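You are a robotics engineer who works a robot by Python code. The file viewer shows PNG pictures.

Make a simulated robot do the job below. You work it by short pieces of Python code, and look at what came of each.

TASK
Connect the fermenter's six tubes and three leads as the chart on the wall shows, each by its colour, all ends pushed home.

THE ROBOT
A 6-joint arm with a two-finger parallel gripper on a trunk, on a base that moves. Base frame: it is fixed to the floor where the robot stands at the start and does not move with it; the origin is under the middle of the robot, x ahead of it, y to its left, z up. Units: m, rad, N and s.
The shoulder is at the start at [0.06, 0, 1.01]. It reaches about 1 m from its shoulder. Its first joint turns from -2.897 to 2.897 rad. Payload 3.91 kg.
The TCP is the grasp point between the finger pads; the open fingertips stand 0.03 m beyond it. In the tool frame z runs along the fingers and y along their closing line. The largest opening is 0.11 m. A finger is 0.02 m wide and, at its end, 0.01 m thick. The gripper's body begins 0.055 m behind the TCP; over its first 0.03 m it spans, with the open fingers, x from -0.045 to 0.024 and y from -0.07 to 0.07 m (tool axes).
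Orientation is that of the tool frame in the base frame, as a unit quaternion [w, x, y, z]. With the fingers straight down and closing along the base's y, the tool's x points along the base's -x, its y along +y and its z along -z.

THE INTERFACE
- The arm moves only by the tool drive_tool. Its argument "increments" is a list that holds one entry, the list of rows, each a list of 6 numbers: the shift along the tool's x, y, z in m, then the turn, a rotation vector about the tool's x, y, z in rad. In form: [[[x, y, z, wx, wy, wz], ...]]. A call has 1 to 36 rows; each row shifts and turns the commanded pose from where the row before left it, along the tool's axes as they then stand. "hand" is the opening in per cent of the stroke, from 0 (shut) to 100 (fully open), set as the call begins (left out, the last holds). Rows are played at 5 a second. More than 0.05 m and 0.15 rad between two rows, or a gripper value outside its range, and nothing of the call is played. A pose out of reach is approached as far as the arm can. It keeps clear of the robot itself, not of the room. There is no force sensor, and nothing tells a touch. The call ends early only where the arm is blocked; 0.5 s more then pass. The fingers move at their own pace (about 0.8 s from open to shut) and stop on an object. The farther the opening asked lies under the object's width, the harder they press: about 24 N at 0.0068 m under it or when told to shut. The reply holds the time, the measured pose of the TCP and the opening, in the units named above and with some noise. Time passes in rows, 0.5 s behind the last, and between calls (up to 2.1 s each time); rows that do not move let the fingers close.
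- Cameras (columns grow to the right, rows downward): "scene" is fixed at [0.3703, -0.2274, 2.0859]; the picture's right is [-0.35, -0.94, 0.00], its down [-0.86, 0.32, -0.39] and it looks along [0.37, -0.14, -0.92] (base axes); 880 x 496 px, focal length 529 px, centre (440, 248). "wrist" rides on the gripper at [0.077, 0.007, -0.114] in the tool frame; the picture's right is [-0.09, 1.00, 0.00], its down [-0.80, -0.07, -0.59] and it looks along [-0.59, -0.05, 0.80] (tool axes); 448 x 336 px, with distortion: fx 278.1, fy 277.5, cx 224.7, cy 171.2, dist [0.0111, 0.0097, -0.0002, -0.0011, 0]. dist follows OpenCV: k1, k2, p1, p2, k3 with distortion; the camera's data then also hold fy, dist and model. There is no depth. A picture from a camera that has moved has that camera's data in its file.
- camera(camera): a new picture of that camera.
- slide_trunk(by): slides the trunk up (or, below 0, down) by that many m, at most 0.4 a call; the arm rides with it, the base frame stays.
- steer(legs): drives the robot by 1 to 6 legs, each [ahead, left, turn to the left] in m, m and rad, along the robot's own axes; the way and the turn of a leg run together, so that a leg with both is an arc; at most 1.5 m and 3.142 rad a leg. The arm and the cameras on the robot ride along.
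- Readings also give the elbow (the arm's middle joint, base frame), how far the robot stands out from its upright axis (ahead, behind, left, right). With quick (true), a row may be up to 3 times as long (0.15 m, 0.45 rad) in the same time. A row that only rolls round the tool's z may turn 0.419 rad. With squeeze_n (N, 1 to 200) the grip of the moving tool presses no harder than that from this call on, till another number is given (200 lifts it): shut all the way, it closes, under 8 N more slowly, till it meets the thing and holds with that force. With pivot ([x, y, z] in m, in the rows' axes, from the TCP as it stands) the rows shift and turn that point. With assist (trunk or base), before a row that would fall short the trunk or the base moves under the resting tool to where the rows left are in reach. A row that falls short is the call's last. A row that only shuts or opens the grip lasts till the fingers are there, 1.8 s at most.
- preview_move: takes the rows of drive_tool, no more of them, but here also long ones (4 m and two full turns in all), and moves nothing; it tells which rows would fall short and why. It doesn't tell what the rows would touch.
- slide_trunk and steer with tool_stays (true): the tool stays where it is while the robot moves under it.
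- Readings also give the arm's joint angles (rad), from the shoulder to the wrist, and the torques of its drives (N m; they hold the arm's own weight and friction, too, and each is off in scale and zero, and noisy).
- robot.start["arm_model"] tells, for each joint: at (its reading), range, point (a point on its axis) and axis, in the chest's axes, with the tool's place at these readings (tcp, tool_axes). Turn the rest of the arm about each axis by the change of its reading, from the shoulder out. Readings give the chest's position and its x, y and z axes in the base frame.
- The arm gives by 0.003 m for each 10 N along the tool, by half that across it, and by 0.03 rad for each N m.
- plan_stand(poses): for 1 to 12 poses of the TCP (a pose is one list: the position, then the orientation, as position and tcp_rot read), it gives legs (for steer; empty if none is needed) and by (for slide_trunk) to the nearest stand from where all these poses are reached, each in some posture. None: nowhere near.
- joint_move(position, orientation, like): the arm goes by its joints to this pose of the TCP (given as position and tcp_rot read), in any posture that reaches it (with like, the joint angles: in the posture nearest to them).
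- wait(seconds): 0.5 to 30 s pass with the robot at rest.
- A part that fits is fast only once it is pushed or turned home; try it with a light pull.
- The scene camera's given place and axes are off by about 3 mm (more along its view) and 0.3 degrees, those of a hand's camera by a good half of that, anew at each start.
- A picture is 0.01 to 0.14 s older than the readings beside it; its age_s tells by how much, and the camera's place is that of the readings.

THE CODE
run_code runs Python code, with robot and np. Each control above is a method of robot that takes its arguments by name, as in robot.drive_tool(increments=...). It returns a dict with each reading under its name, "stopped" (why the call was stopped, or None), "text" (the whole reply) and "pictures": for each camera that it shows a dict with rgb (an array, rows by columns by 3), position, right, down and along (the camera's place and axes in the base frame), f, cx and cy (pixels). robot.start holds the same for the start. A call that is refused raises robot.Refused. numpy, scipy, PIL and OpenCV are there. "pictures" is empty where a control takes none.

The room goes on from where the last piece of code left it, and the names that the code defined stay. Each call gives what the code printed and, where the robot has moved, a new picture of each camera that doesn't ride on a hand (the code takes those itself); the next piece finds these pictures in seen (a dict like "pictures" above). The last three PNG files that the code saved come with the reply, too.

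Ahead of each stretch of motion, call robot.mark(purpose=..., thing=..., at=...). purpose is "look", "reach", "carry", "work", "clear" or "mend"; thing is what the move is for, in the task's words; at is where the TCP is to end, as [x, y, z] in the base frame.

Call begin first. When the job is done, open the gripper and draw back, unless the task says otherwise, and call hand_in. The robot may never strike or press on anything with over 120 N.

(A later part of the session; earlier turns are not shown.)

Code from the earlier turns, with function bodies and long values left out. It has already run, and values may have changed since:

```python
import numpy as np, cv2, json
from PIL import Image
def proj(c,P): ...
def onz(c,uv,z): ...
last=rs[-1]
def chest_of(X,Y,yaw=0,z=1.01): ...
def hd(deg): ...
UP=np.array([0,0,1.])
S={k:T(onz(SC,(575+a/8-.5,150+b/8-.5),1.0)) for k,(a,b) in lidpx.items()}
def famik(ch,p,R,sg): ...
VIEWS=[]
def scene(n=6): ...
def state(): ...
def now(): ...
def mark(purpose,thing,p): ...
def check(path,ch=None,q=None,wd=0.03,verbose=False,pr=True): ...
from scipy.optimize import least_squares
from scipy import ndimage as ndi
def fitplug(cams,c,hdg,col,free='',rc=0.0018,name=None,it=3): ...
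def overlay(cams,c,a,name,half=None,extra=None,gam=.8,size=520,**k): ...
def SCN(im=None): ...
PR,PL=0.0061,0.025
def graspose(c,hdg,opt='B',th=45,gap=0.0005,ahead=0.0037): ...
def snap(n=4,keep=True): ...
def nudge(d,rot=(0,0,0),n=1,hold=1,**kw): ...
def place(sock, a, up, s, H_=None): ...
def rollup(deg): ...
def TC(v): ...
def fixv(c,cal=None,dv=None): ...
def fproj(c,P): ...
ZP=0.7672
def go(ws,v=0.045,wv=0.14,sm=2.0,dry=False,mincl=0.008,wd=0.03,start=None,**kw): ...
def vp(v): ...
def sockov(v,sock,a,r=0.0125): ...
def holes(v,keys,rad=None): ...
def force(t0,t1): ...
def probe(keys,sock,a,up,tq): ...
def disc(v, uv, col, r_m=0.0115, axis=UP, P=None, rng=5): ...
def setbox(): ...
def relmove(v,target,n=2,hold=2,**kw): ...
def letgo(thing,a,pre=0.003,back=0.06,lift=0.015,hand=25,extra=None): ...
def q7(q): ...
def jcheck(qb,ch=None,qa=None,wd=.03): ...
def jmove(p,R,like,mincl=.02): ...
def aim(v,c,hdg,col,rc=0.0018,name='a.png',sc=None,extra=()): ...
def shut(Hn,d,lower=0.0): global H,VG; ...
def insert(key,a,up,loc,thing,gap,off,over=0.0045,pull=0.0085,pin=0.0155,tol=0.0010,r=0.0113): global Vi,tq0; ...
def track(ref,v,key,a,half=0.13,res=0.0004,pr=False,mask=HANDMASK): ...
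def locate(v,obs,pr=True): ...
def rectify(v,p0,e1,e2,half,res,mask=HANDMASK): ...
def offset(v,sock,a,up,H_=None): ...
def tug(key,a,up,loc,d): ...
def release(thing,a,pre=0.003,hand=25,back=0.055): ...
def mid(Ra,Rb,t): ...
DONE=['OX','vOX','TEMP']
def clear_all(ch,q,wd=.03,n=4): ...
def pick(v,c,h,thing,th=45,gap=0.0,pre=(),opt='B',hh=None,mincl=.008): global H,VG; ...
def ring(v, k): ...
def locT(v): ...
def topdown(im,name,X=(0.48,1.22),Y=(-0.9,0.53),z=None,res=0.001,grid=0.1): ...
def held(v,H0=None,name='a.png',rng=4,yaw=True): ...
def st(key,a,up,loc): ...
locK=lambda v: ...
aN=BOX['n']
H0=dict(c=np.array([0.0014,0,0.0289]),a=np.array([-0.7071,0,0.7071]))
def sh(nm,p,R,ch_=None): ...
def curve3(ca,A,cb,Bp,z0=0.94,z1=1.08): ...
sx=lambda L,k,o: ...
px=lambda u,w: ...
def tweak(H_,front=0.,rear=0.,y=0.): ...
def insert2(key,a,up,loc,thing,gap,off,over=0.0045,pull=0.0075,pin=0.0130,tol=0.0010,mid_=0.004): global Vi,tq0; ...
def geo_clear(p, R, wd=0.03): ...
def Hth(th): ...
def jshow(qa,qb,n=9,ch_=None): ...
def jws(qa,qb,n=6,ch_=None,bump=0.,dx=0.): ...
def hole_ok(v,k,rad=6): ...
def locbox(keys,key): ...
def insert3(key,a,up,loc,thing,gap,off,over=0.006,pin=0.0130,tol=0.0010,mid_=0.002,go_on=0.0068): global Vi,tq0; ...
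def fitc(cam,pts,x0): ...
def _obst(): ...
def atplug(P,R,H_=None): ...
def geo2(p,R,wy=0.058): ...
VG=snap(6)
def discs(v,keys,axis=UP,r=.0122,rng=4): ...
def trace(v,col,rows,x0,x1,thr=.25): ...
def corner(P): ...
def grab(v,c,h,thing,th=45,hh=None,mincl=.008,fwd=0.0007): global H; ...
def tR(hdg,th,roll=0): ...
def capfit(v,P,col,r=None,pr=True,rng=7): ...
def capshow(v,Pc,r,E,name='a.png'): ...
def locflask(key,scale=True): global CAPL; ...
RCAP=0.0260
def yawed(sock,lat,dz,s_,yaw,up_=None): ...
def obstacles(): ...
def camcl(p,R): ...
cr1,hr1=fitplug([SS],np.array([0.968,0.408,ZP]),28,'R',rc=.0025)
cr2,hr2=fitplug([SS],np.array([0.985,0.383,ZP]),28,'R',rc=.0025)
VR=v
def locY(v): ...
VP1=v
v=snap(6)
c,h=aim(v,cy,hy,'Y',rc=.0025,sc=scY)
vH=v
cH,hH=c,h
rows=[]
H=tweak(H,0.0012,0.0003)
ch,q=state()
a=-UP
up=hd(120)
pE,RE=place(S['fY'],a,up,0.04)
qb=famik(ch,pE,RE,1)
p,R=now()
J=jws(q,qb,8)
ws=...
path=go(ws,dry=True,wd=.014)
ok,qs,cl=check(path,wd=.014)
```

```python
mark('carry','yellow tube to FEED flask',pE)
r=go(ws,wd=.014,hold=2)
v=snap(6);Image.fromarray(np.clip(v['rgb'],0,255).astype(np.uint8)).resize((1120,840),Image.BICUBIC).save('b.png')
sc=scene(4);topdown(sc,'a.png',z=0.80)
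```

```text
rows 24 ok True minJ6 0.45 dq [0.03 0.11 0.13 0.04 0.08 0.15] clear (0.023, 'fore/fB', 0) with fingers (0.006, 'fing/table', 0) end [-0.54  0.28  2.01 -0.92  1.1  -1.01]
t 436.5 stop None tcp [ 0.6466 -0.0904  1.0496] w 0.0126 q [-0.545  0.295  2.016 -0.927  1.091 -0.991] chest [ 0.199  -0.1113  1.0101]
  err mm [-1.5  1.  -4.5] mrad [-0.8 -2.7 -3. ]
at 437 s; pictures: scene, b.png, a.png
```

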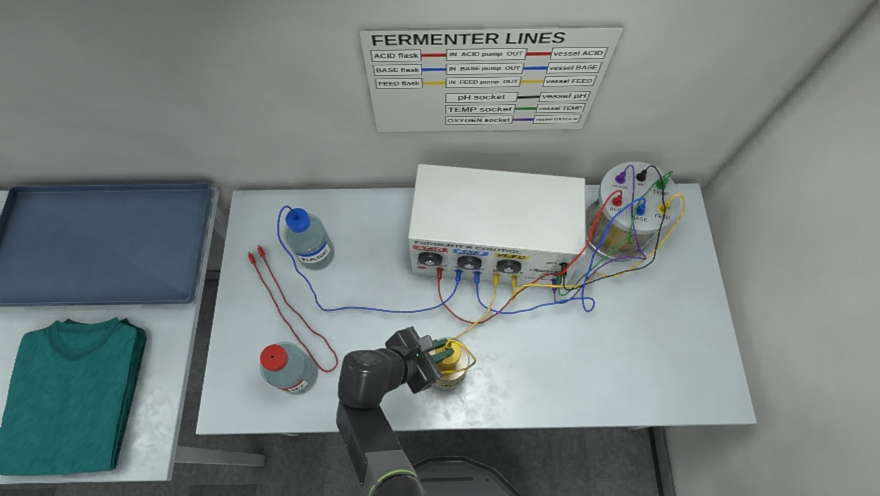

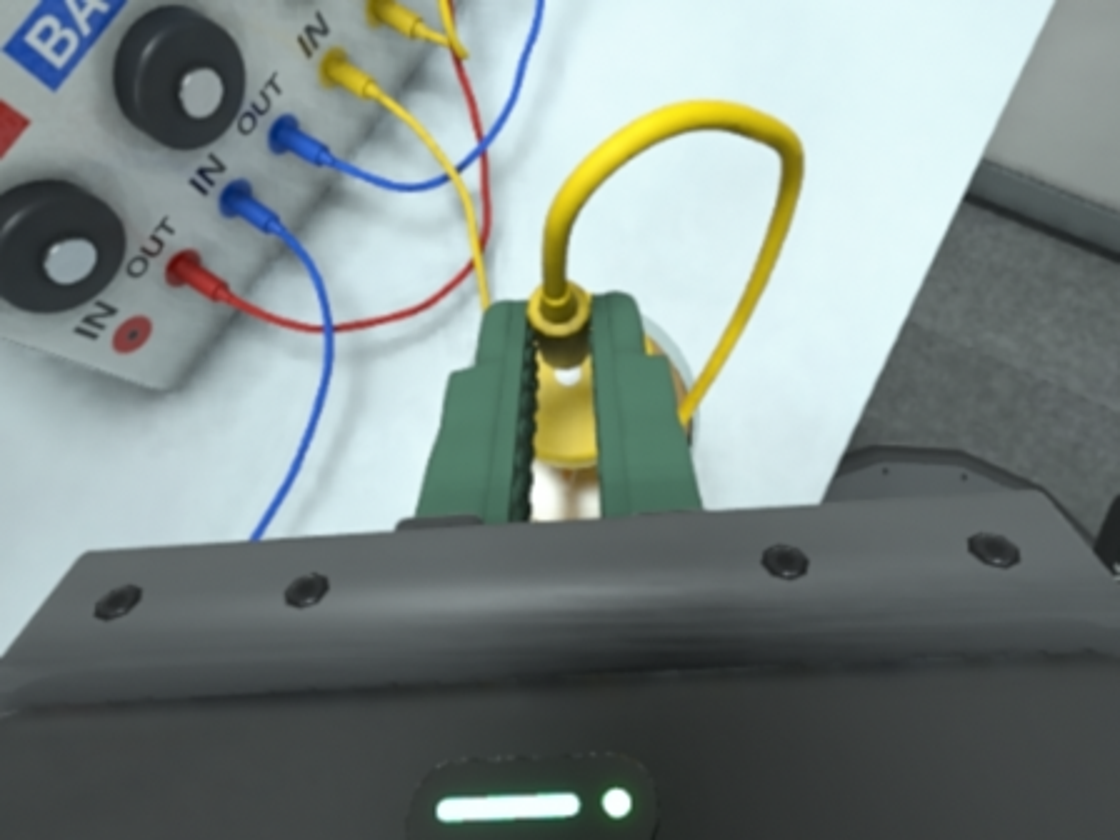

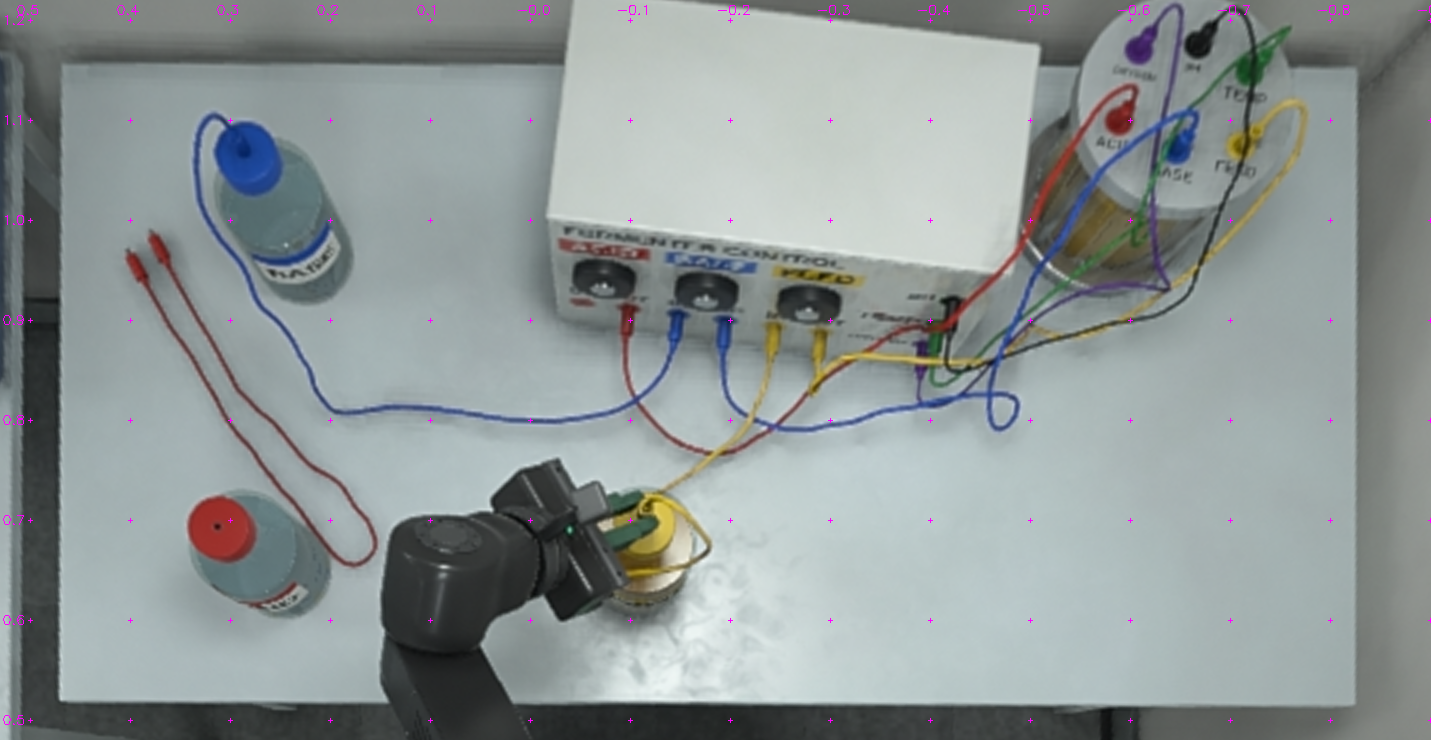

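```python
print([ (k,last[k]) for k in last if 'open' in k or 'grip' in k or 'hand' in k])
VR=v
ob=[hole_ok(v,'Rin',4)]
locate(v,ob)
overlay([TC(v),TC(VG)],H['c'],H['a'],'a.png',half=45,size=810,gam=.7,extra=sockov(v,S['fY'],a,RCAP))
I=np.clip(v['rgb'],0,255).astype(np.uint8);uv=proj(TC(v),H['c']);x0,y0=int(uv[0])-60,int(uv[1])-40
Image.fromarray((255*(I[y0:y0+120,x0:x0+120]/255)**.8).astype(np.uint8)).resize((960,960),Image.BICUBIC).save('b.png')
print(proj(fixv(v),S['fY']),x0,y0)
gap,off=offset(v,S['fY'],a,up)
```

```text
[]
locate [ 0.1 -0.3  0.  -0.3 -0.1 -0.4] n 1 rms px 0.01
[226.9886 148.5639] 164 91
gap 35.6 mm | pin tip off: up 1.90 left 0.90 mm | tilt up -0.1 left -0.1 deg
at 437 s; pictures: a.png, b.png
```

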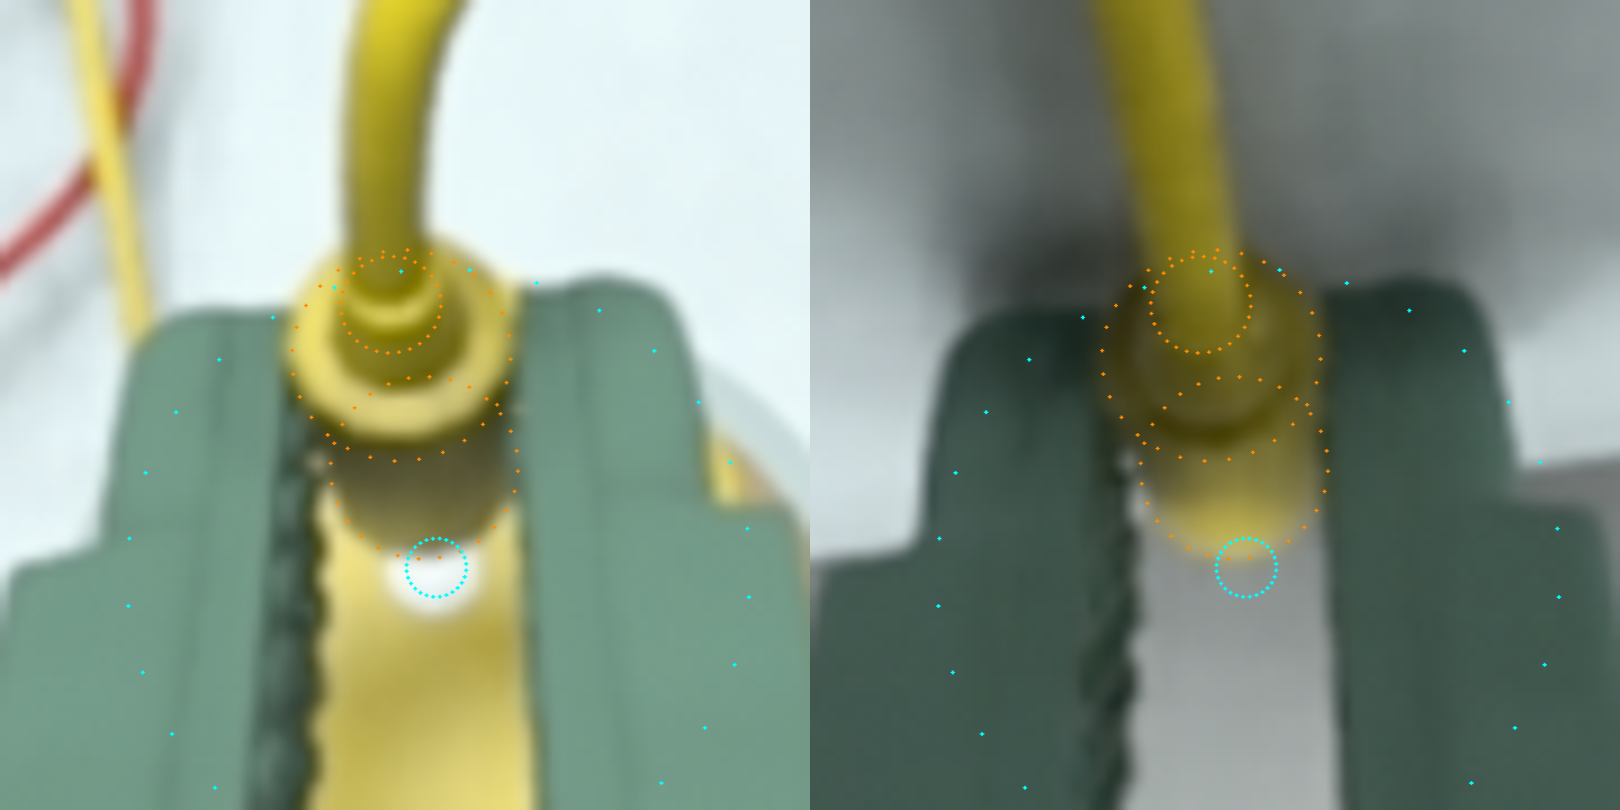

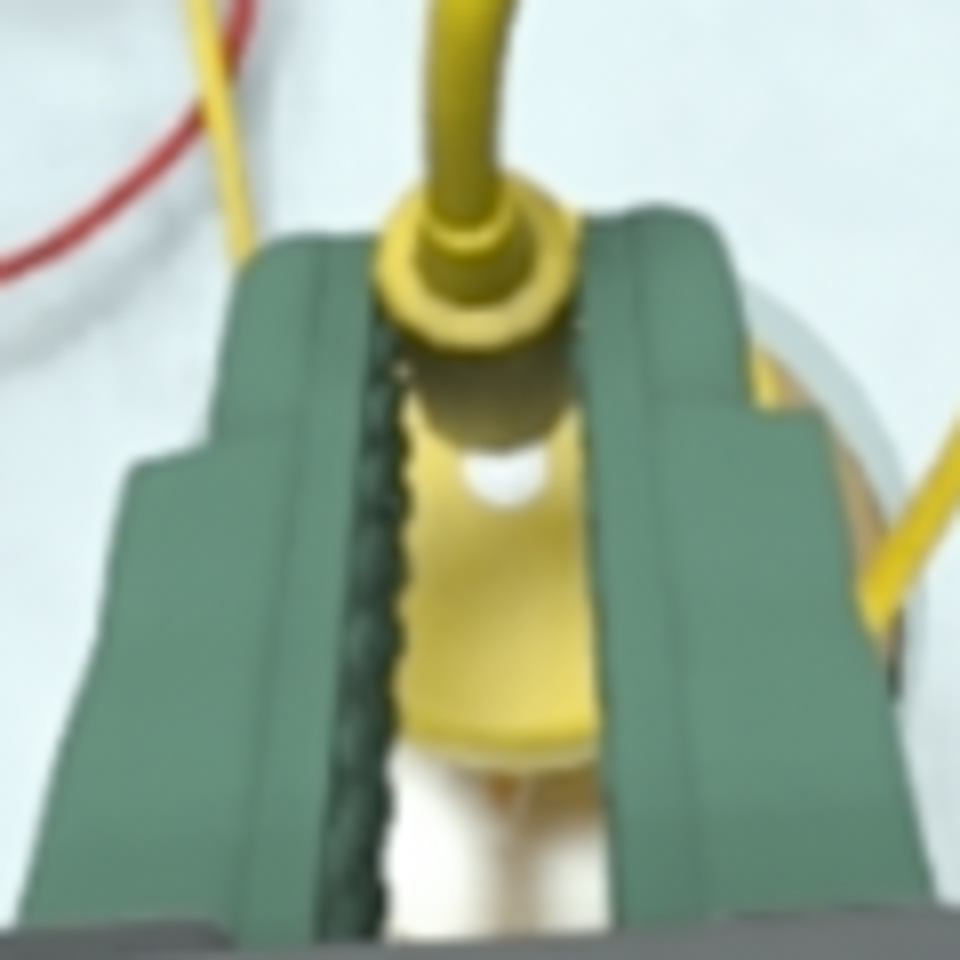

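```python
H=tweak(H,-0.0004,-0.0008)
def whitehole(v,key):
    cam=fixv(v);uv=proj(cam,S[key]);m=v['rgb'][...,2].astype(np.float32);E=[]
    for t in np.radians(np.arange(5,176,7.)):
        n=np.array([np.cos(t),np.sin(t)]);s=np.arange(1,9,.1);Q=(uv+s[:,None]*n).astype(np.float32);p=cv2.remap(m,Q[:,0:1],Q[:,1:2],cv2.INTER_CUBIC)[:,0]
        th=(p[:10].max()+p[-10:].min())/2;i=np.argmax(p<th);E.append(uv+n*s[i])
    E=np.array(E);s=least_squares(lambda x:np.linalg.norm(E-x[:2],axis=1)-x[2],np.r_[uv,4.5],loss='soft_l1',f_scale=.2);print('hole',s.x-np.r_[uv,0],s.fun.std());return s.x[:2]
uvh=whitehole(v,'fY');Ph=onz(fixv(v),uvh,0.9795);print(Ph,onz(fixv(v),uvh,0.9812),S['fY'])
try:
    Pc,r_,E=capfit(v,np.r_[S['fY'][:2],0.9795],'Y',r=RCAP);capshow(v,Pc,RCAP,E)
except Exception as e: print('capfit',e)
```

```text
hole [-0.3321 -0.134   5.2732] 0.051266510624706045
[ 0.6593 -0.1104  0.9795] [ 0.659  -0.1101  0.9812] [ 0.6588 -0.1101  0.9812]
cap [ 0.658  -0.1094  0.026 ] n 13 inl 12
at 437 s; pictures: a.png
```

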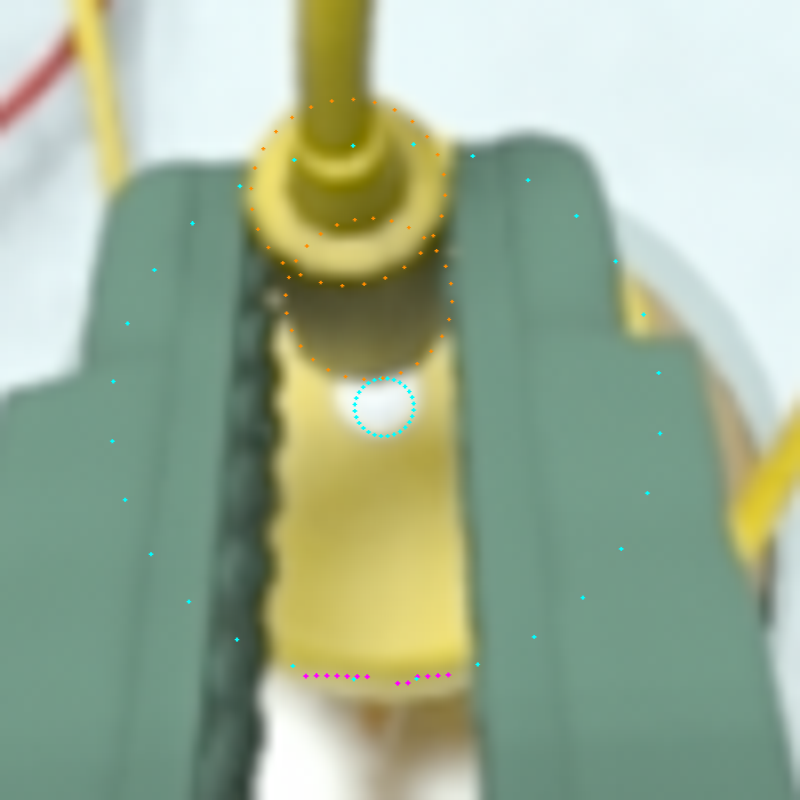

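```python
S['fY']=np.array([0.6592,-0.1103,0.980])
gap,off=offset(v,S['fY'],a,up)
def rimpt(v,key='fY'):
    # near rim of the cap, seen between the fingers
    cam=fixv(v);P=S[key]+RCAP*up;e=proj(cam,P);n=e-proj(cam,S[key]);n/=np.linalg.norm(n);t=np.array([-n[1],n[0]]);s=np.arange(-8,8.01,.1);m=v['rgb'][...,2].astype(np.float32)
    pr=0
    for k in (-7,-6,-5,-4):
        Q=(e+s[:,None]*n-abs(k)*np.array([1.,0])).astype(np.float32);pr=pr+cv2.remap(m,Q[:,0:1],Q[:,1:2],cv2.INTER_CUBIC)[:,0]/4
    return s,pr
def locF(v):
    cam=fixv(v);ob=[]
    uv=proj(cam,S['Rin'])
    if 10<uv[0]<438 and 10<uv[1]<190: ob.append(hole_ok(v,'Rin',4))
    return ob
loc=locF
mark('work','yellow tube into FEED flask',place(S['fY'],a,up,0)[0])
nudge(a*(gap-0.0140)-off,n=3,hold=2);v=snap(8);locate(v,loc(v));gap,off=offset(v,S['fY'],a,up)
Pc,r_,E=capfit(v,S['fY'],'Y',r=RCAP);capshow(v,S['fY'],RCAP,E,'b.png');capshow(VR,S['fY'],RCAP,E[:1],'a.png')
Image.fromarray(np.concatenate([np.array(Image.open('a.png')),np.array(Image.open('b.png'))],1)).save('c.png')
```

```text
gap 36.8 mm | pin tip off: up 2.05 left 1.19 mm | tilt up 0.8 left -0.1 deg
t 437.8 stop None tcp [ 0.649  -0.0914  1.0276] w 0.0126 q [-0.529  0.342  2.046 -0.969  1.038 -0.929] chest [ 0.199  -0.1114  1.0101]
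locate [ 0.2 -0.3  0.1 -0.3 -0.3 -0.4] n 1 rms px 0.01
gap 14.9 mm | pin tip off: up -0.77 left 0.33 mm | tilt up 0.8 left -0.1 deg
cap [ 0.6576 -0.1098  0.026 ] n 38 inl 20
at 438 s; pictures: scene, b.png, a.png, c.png
```

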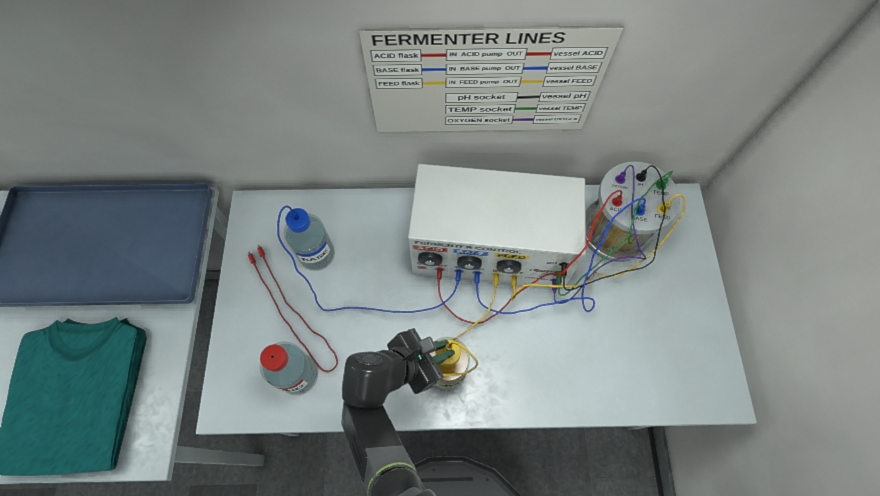

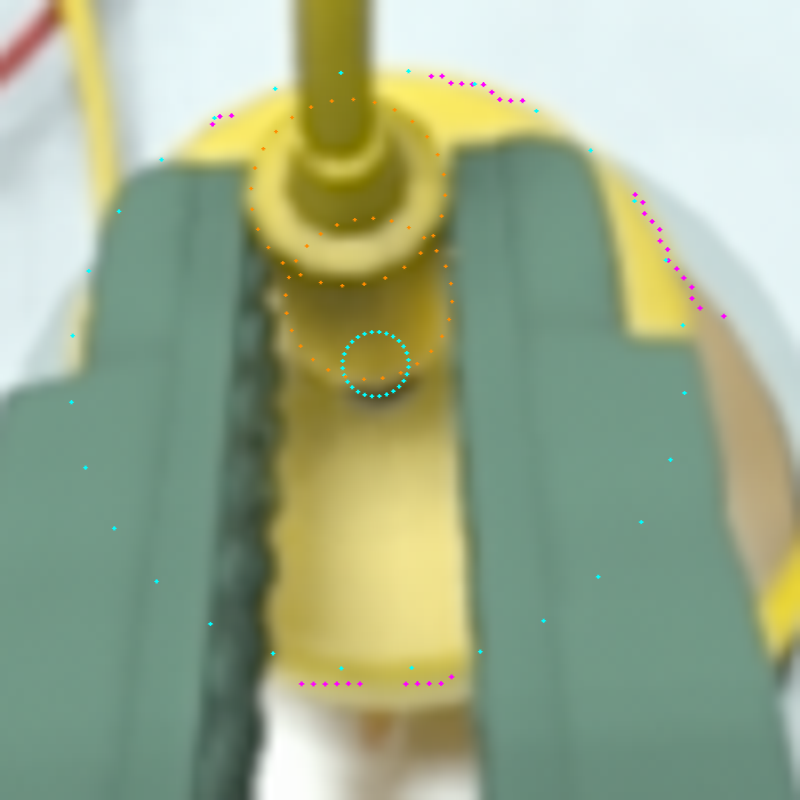

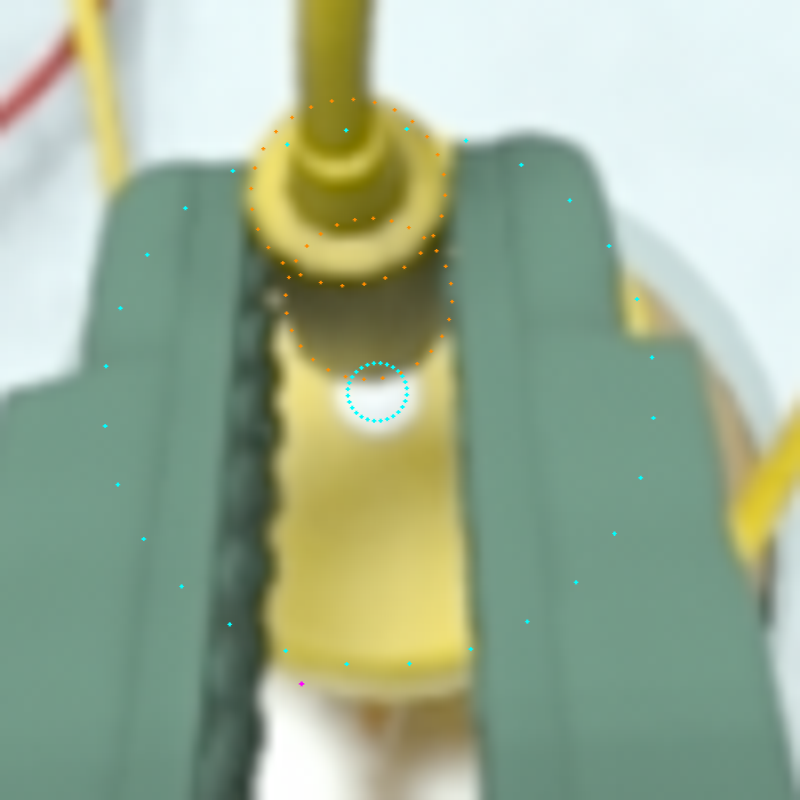

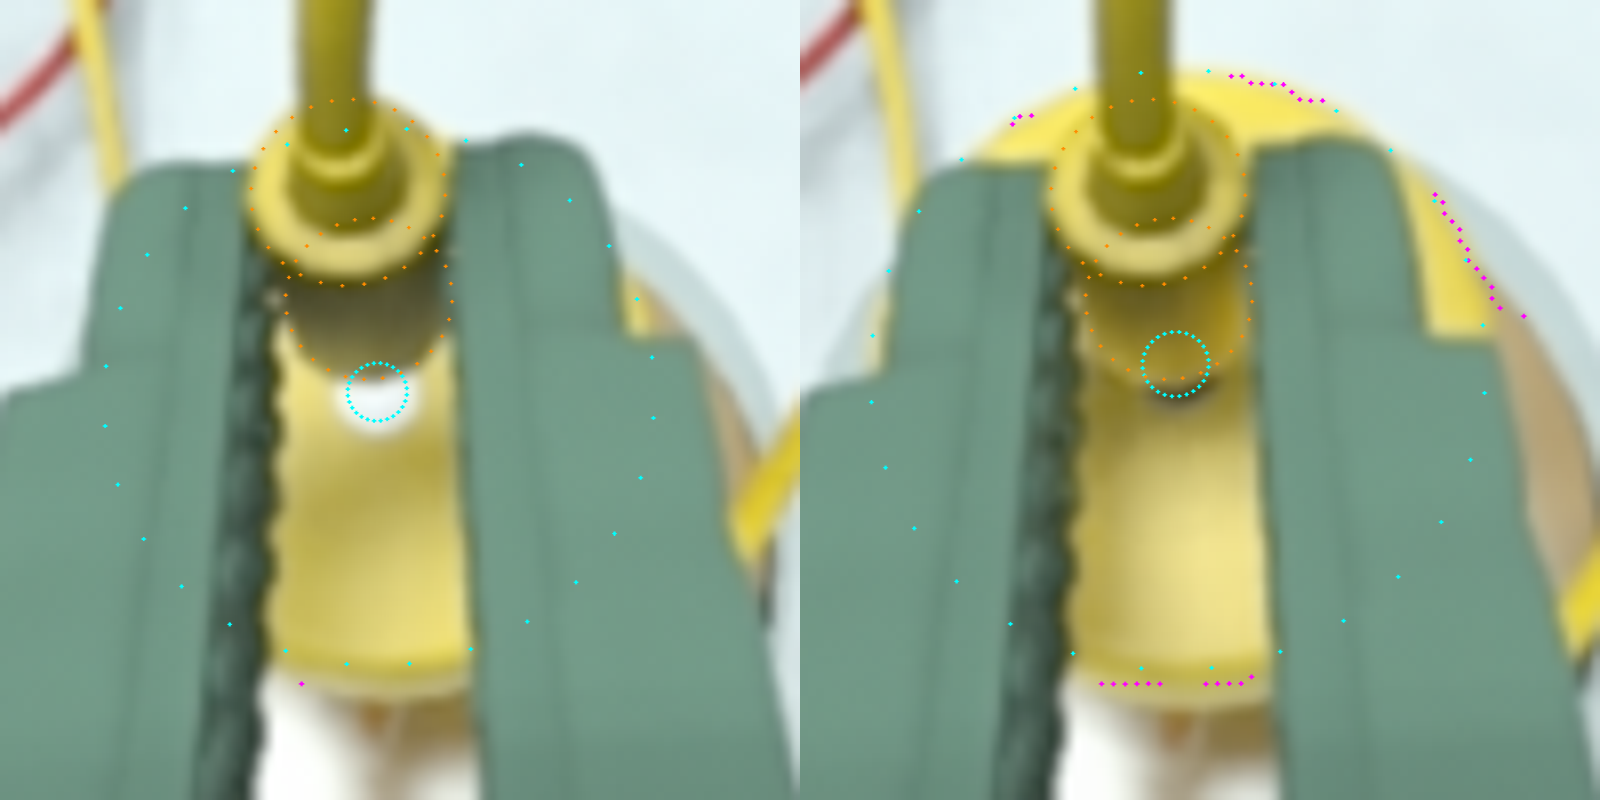

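```python
gap,off=insert3('fY',a,up,loc,'yellow tube into FEED flask',gap,off,over=0.0135,mid_=0,go_on=0.008)
capshow(Vi[-1],S['fY'],RCAP,E[:1],'a.png')
```

```text
t 438.6 stop None tcp [ 0.6486 -0.0914  1.0156] w 0.0126 q [-0.531  0.37   2.063 -0.998  1.021 -0.878] chest [ 0.1986 -0.1115  1.0103]
gap 3.3 mm | pin tip off: up -0.55 left 0.11 mm | tilt up 0.2 left -0.1 deg
   force [-2.8  3.3 -8.8] along 8.8
t 439.5 stop None tcp [ 0.6481 -0.0909  1.0086] w 0.0126 q [-0.534  0.391  2.077 -1.031  1.012 -0.831] chest [ 0.1974 -0.1117  1.0096]
gap -3.2 mm | pin tip off: up 0.03 left 0.08 mm | tilt up -0.7 left -0.4 deg
   force [ -4.6   3.8 -27.9] along 27.9
commanded gap -13.5
at 440 s; pictures: scene, b.png, a.png
```

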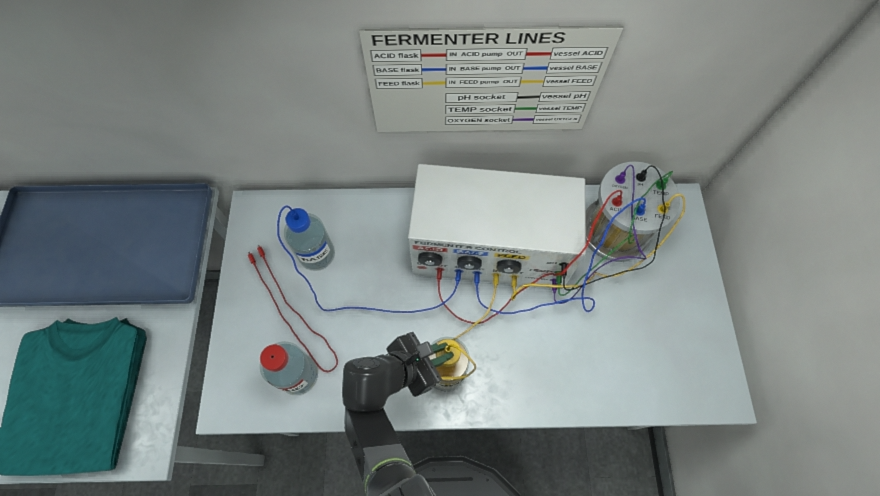

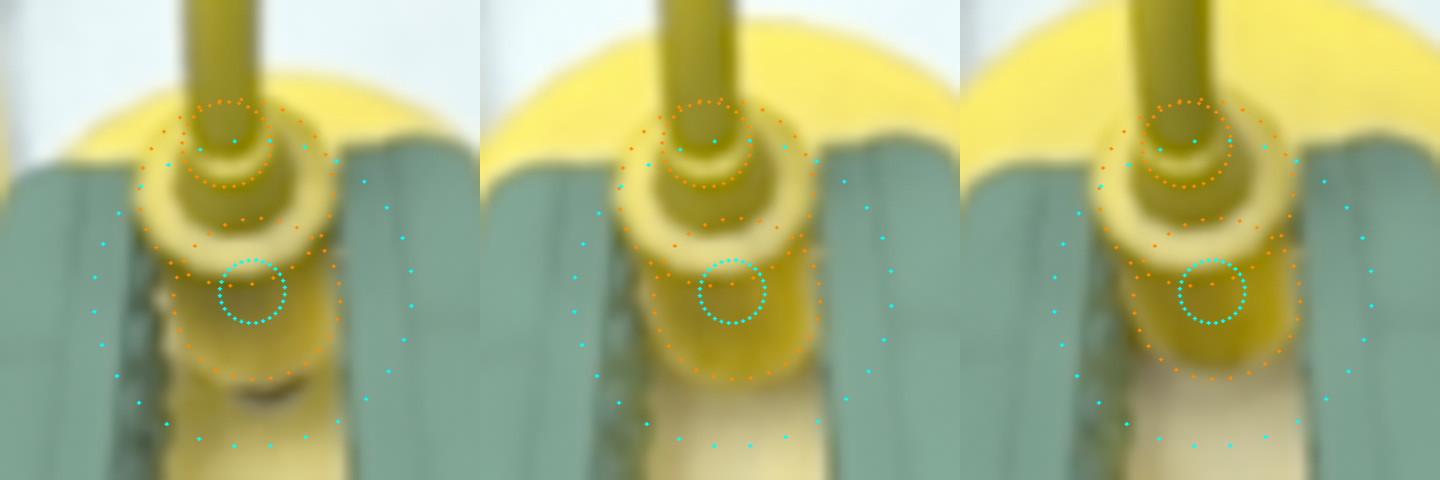

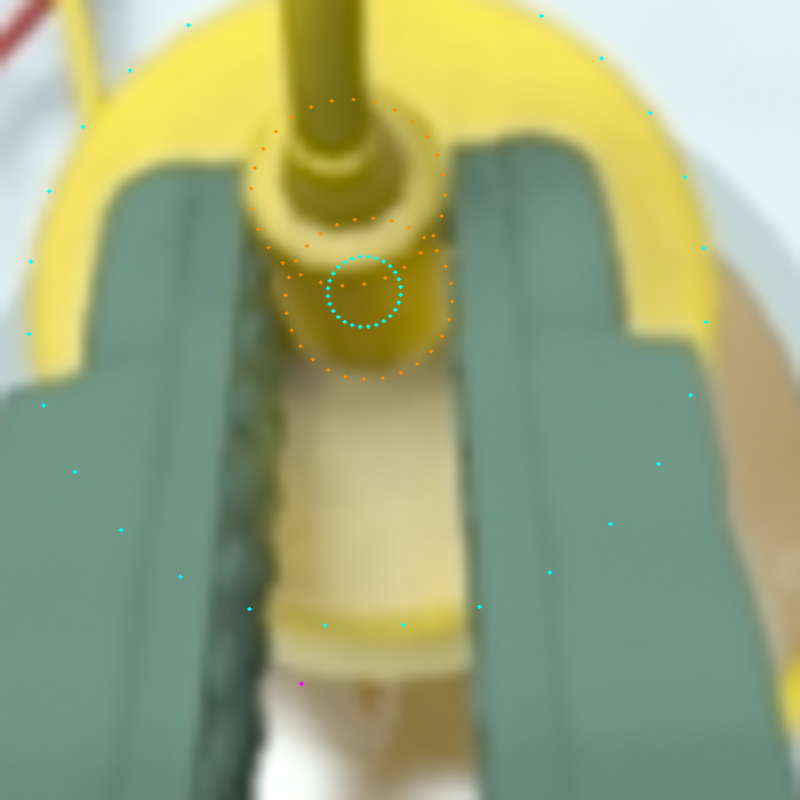

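```python
g=tug('fY',a,up,loc,-0.0118)
```

```text
t 440.5 stop None tcp [ 0.6495 -0.0926  1.0106] w 0.0125 q [-0.52   0.374  2.07  -0.998  1.    -0.878] chest [ 0.1999 -0.1109  1.0102]
gap -1.9 mm | pin tip off: up -1.16 left -0.11 mm | tilt up 1.0 left -0.1 deg
   force [ 0.5 -1.   9.3] along -9.3
at 441 s; pictures: scene
```

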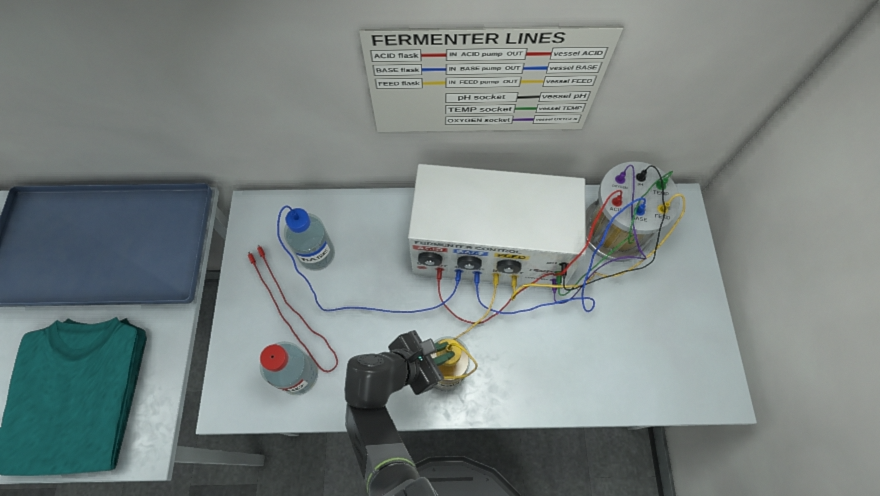

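```python
vT=VIEWS[-1];vT=snap(8);locate(vT,loc(vT))
def rearfit(v,name):
    cam=TC(v);h=H;a_=h['a']/np.linalg.norm(h['a']);b=h['c']-a_*PL/2
    g=v['rgb'].mean(2).astype(np.float32);c0=proj(cam,b)+[0,-1];E=[]
    for t in np.radians(np.r_[np.arange(0,181,6.)]):
        n=np.array([np.cos(t),np.sin(t)]);s=np.arange(9,17,.1);Q=(c0+s[:,None]*n).astype(np.float32);p=cv2.remap(g,Q[:,0:1],Q[:,1:2],cv2.INTER_CUBIC)[:,0];i=np.gradient(ndi.gaussian_filter1d(p,4)).argmin();E.append(c0+n*s[i])
    E=np.array(E);s=least_squares(lambda x:np.linalg.norm(E-x[:2],axis=1)-x[2],np.r_[c0,12],loss='soft_l1',f_scale=.2);print(name,s.x.round(2),s.fun.std().round(2))
for n_,vv in zip(['pre','mid','push','pull'],Vi+[vT]):
    rearfit(vv,n_)
    Pc,r_,E=capfit(vv,S['fY'],'Y')
capshow(Vi[-1],S['fY'],RCAP,E[:1],'a.png');capshow(vT,S['fY'],RCAP,E,'b.png')
Image.fromarray(np.concatenate([np.array(Image.open('a.png')),np.array(Image.open('b.png'))],1)).save('c.png')
import os;os.remove('a.png');os.remove('b.png')
```

```text
locate [ 0.2 -0.4  0.1 -0.3 -0.3 -0.5] n 1 rms px 0.01
pre [222.75 121.26  12.47] 0.19
cap [ 0.6585 -0.1097  0.0265] n 39 inl 31
mid [222.63 121.19  12.41] 0.18
cap [ 0.6586 -0.1095  0.0264] n 94 inl 84
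push [222.31 120.59  12.43] 0.22
cap [ 0.6585 -0.1097  0.0264] n 107 inl 95
pull [222.31 120.43  12.59] 0.18
cap [ 0.6597 -0.1112  0.0265] n 102 inl 93
at 441 s; pictures: c.png
```

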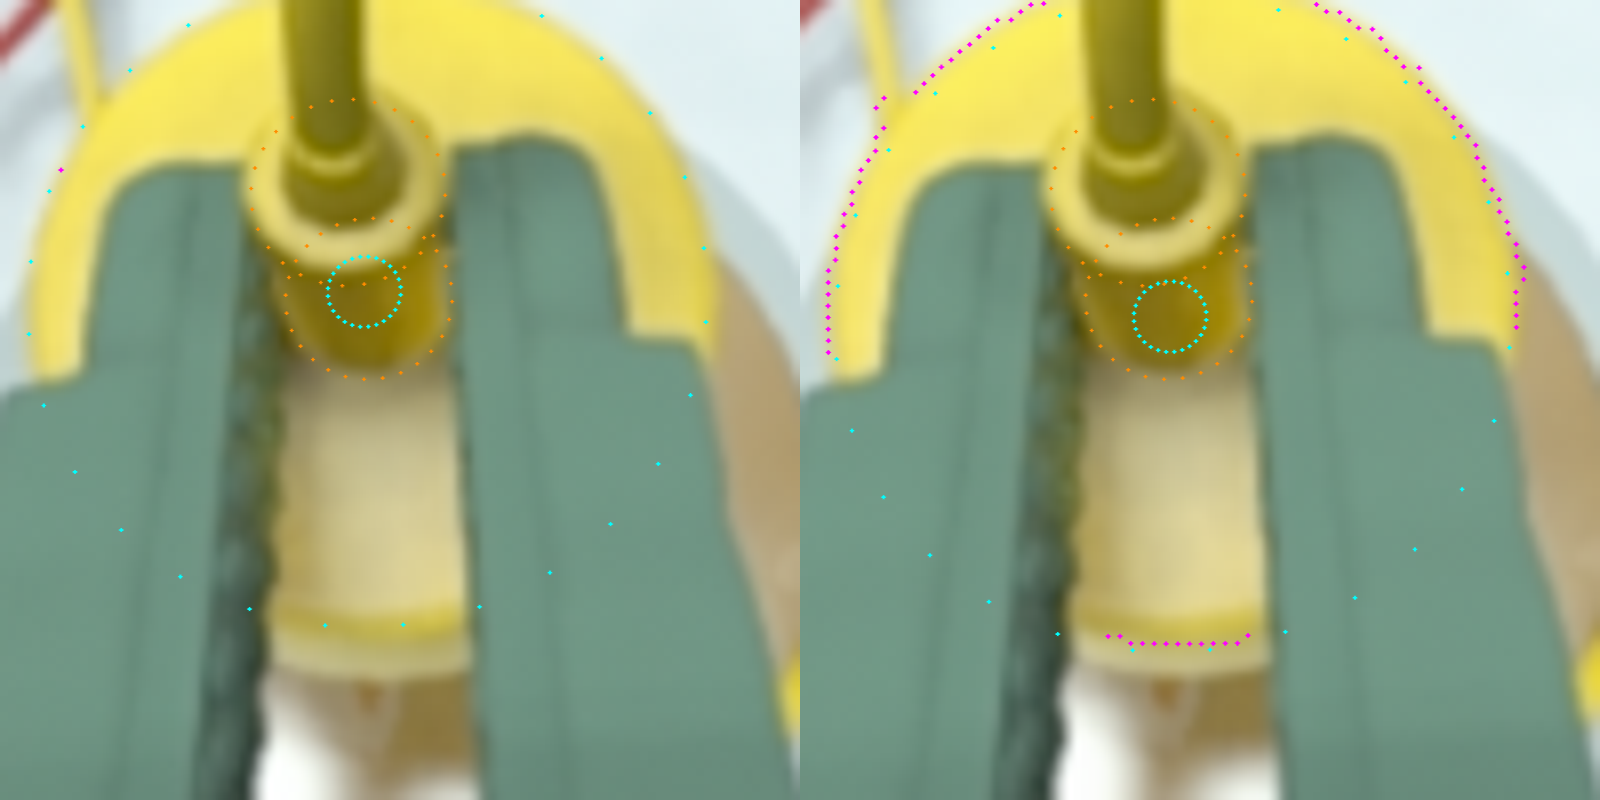

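```python
DONE.append('fY');OB=obstacles()
mark('work','yellow tube in FEED flask, ease the pull',now()[0]+a*0.003)
nudge(a*0.003,n=1,hold=0)
letgo('yellow tube at FEED flask',a,pre=0.0,back=0.06,lift=0.02,hand=25)
v=snap(6);Image.fromarray(np.clip(v['rgb'],0,255).astype(np.uint8)).resize((1120,840),Image.BICUBIC).save('b.png')
scR=scene(8);topdown(scR,'a.png',z=0.77);SS=SCN(scR)
cr1,hr1=fitplug([SS],np.r_[cr1[:2],ZP],hr1,'R',rc=.0025);cr2,hr2=fitplug([SS],np.r_[cr2[:2],ZP],hr2,'R',rc=.0025)
```

```text
t 441.1 stop None tcp [ 0.6491 -0.091   1.0094] w 0.0125 q [-0.527  0.379  2.072 -1.005  1.004 -0.864] chest [ 0.1984 -0.1118  1.0101]
t 441.9 stop None tcp [ 0.6472 -0.0917  1.0082] w 0.0273 q [-0.525  0.379  2.073 -1.009  1.002 -0.862] chest [ 0.1987 -0.1121  1.01  ]
rows 6 ok True minJ6 1.00 dq [0.04 0.03 0.03 0.04 0.05 0.03] clear (0.068, 'body/plug_fY', 0) with fingers (0.005, 'fing/fY', 0) end [-0.68  0.26  1.97 -0.85  1.22 -0.98]
t 443.4 stop None tcp [ 0.6266 -0.055   1.0726] w 0.0273 q [-0.675  0.255  1.979 -0.848  1.218 -0.986] chest [ 0.1984 -0.1121  1.01  ]
  err mm [-0.8 -0.7  0.3] mrad [0.7 0.2 0.5]
plug [0.9657 0.4054 0.7672] hdg 28.1 r,L [0.0065 0.025 ] pitch 0.0 rms 0.110
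plug [0.9853 0.3826 0.7672] hdg 27.8 r,L [0.0065 0.025 ] pitch 0.0 rms 0.096
at 443 s; pictures: scene, b.png, a.png
```

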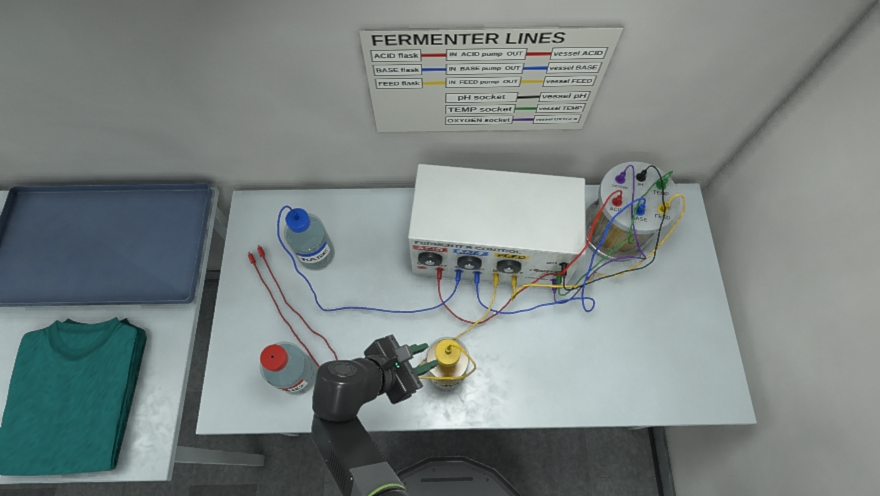

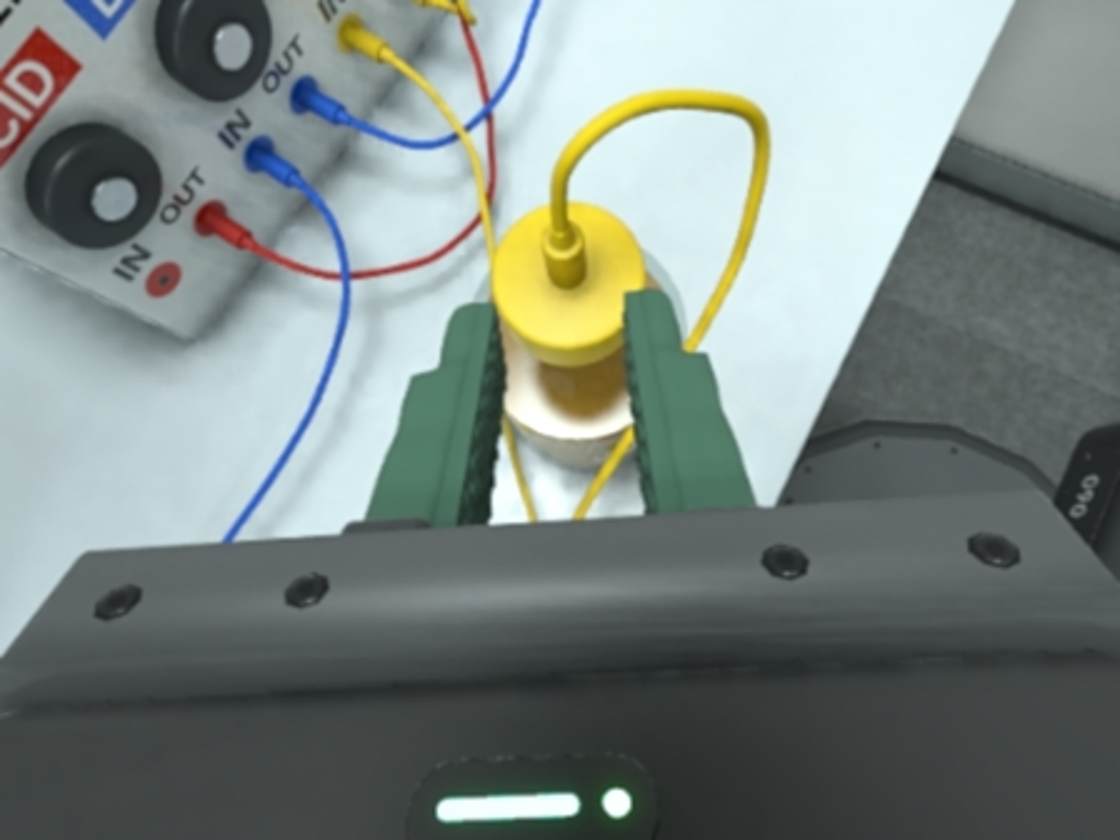

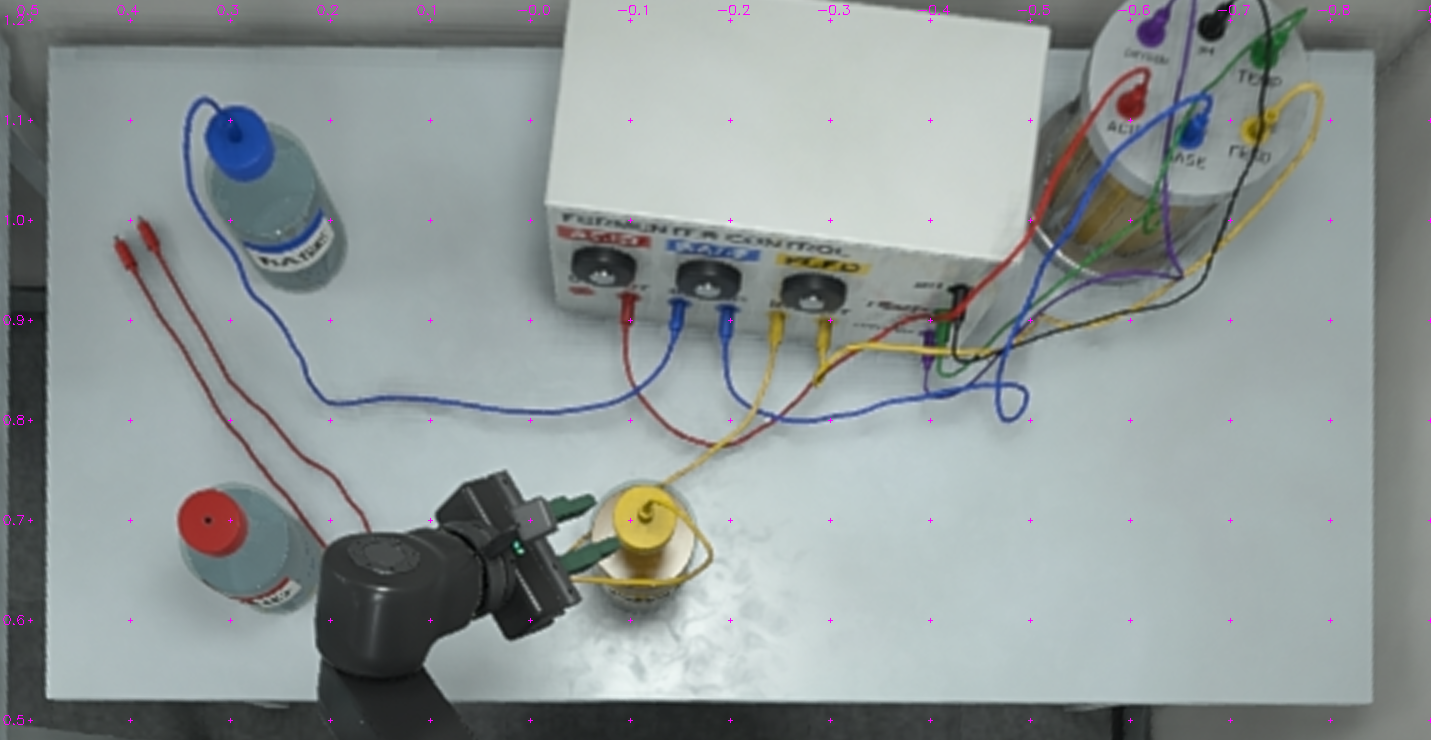

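```python
VP2=v
locate(v,[hole_ok(v,'Rin',4)])
tiles=[]
for k in ['Yin','Bout','Bin','Rout']:
    overlay([fixv(v)],S[k]-aN*PL/2,aN,'t.png',half=20,size=400,gam=.7);tiles.append(np.array(Image.open('t.png')))
Image.fromarray(np.concatenate(tiles,1)).save('c.png');os.remove('t.png')
def best(chx,poses,wd):
    out=[]
    for nm,(p,R) in poses:
        qq=famik(chx,p,R,1)
        if qq is None: continue
        cl=[c_ for c_ in clear_all(chx,qq,wd,n=8) if not c_[1].startswith('fing') and 'pump' not in c_[1] and 'plug_' not in c_[1]]
        out.append((nm,qq.round(2).tolist(),cl[0]))
    return out
for Y in (-0.11,0.0,0.1,0.2,0.3,0.4,0.5):
    chx=chest_of(0.2,Y);print('Y',Y)
    for o in best(chx,[('r2 %d'%hh,graspose(cr2,hh,'B',45,gap=0)) for hh in (28,10)]+[('r1 %d'%hh,graspose(cr1,hh,'B',45,gap=0)) for hh in (28,10)]+[('Rin %d'%ro,place(S['Rin'],aN,rollup(ro),0.0,H0)) for ro in (0,20)],.03): print('    ',o)
```

```text
locate [ 0.5  0.   0.4  0.1 -1.1  0.1] n 1 rms px 0.01
Y -0.11
     ('r2 28', [-0.7, 1.39, 0.74, -0.56, 0.28, 0.69], (-0.04, 'fore/fR'))
     ('r2 10', [-0.74, 1.44, 0.67, -0.9, 0.51, 1.26], (-0.054, 'fore/fR'))
     ('r1 28', [-0.74, 1.39, 0.76, -0.67, 0.28, 0.82], (-0.042, 'fore/fR'))
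     ('r1 10', [-0.78, 1.44, 0.67, -0.92, 0.53, 1.3], (-0.046, 'fore/fR'))
     ('Rin 0', [-0.04, 0.92, 1.69, -2.68, 0.27, 2.82], (-0.022, 'fore/fY'))
     ('Rin 20', [-0.22, 0.96, 1.7, -2.0, 0.54, 2.07], (0.009, 'fore/fY'))
Y 0.0
     ('r2 10', [-0.58, 1.29, 1.06, -1.41, 0.28, 1.69], (-0.028, 'fore/fR'))
     ('r1 10', [-0.62, 1.28, 1.08, -1.43, 0.31, 1.74], (-0.025, 'fore/fR'))
     ('Rin 0', [0.19, 0.89, 1.56, 2.7, 0.11, -2.75], (0.015, 'fore/fY'))
     ('Rin 20', [0.04, 0.94, 1.73, -2.37, 0.44, 2.23], (0.007, 'fore/fY'))
Y 0.1
     ('r2 28', [-0.44, 1.19, 1.07, 0.33, 0.1, -0.37], (0.02, 'body/fB'))
     ('r2 10', [-0.37, 1.21, 1.24, -2.14, 0.16, 2.28], (-0.004, 'fore/fR'))
     ('r1 10', [-0.42, 1.2, 1.28, -2.11, 0.2, 2.29], (-0.008, 'fore/fR'))
     ('Rin 0', [0.22, 0.89, 1.43, 1.15, 0.07, -1.22], (0.034, 'wrist/fY'))
     ('Rin 20', [0.28, 0.94, 1.66, -2.72, 0.33, 2.38], (0.008, 'fore/fY'))
Y 0.2
     ('r2 28', [-0.25, 1.14, 1.1, 0.92, 0.21, -1.08], (0.02, 'body/fB'))
     ('r1 28', [-0.29, 1.12, 1.15, 0.96, 0.17, -1.09], (0.036, 'cam/table'))
     ('Rin 0', [0.39, 0.94, 1.33, 1.06, 0.22, -1.25], (0.034, 'wrist/fY'))
Y 0.3
     ('r2 28', [-0.06, 1.12, 1.12, 1.09, 0.34, -1.38], (0.02, 'body/fB'))
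     ('r1 28', [-0.1, 1.09, 1.18, 1.18, 0.3, -1.45], (0.036, 'cam/table'))
     ('Rin 0', [0.54, 1.01, 1.16, 0.93, 0.37, -1.21], (0.034, 'wrist/fY'))
Y 0.4
     ('r2 28', [0.11, 1.13, 1.1, 1.1, 0.46, -1.5], (0.02, 'body/fB'))
     ('r2 10', [0.02, 1.1, 1.18, 1.03, 0.16, -1.16], (0.036, 'cam/table'))
     ('r1 28', [0.08, 1.1, 1.17, 1.18, 0.43, -1.57], (0.036, 'cam/table'))
     ('r1 10', [-0.0, 1.07, 1.24, 1.19, 0.13, -1.31], (0.036, 'cam/table'))
     ('Rin 0', [0.67, 1.12, 0.94, 0.81, 0.53, -1.15], (0.034, 'wrist/fY'))
     ('Rin 20', [0.57, 1.09, 1.08, 0.6, 0.16, -1.15], (0.039, 'body/box'))
Y 0.5
     ('r2 28', [0.27, 1.17, 1.01, 1.03, 0.6, -1.53], (0.02, 'body/fB'))
     ('r2 10', [0.2, 1.12, 1.12, 1.06, 0.3, -1.31], (0.036, 'cam/table'))
     ('r1 28', [0.25, 1.13, 1.1, 1.1, 0.56, -1.6], (0.036, 'cam/table'))
     ('r1 10', [0.18, 1.09, 1.2, 1.19, 0.27, -1.43], (0.036, 'cam/table'))
     ('Rin 0', [0.77, 1.26, 0.62, 0.71, 0.72, -1.06], (0.034, 'wrist/fY'))
     ('Rin 20', [0.7, 1.2, 0.81, 0.56, 0.35, -1.17], (0.039, 'body/box'))
at 443 s; pictures: c.png
```

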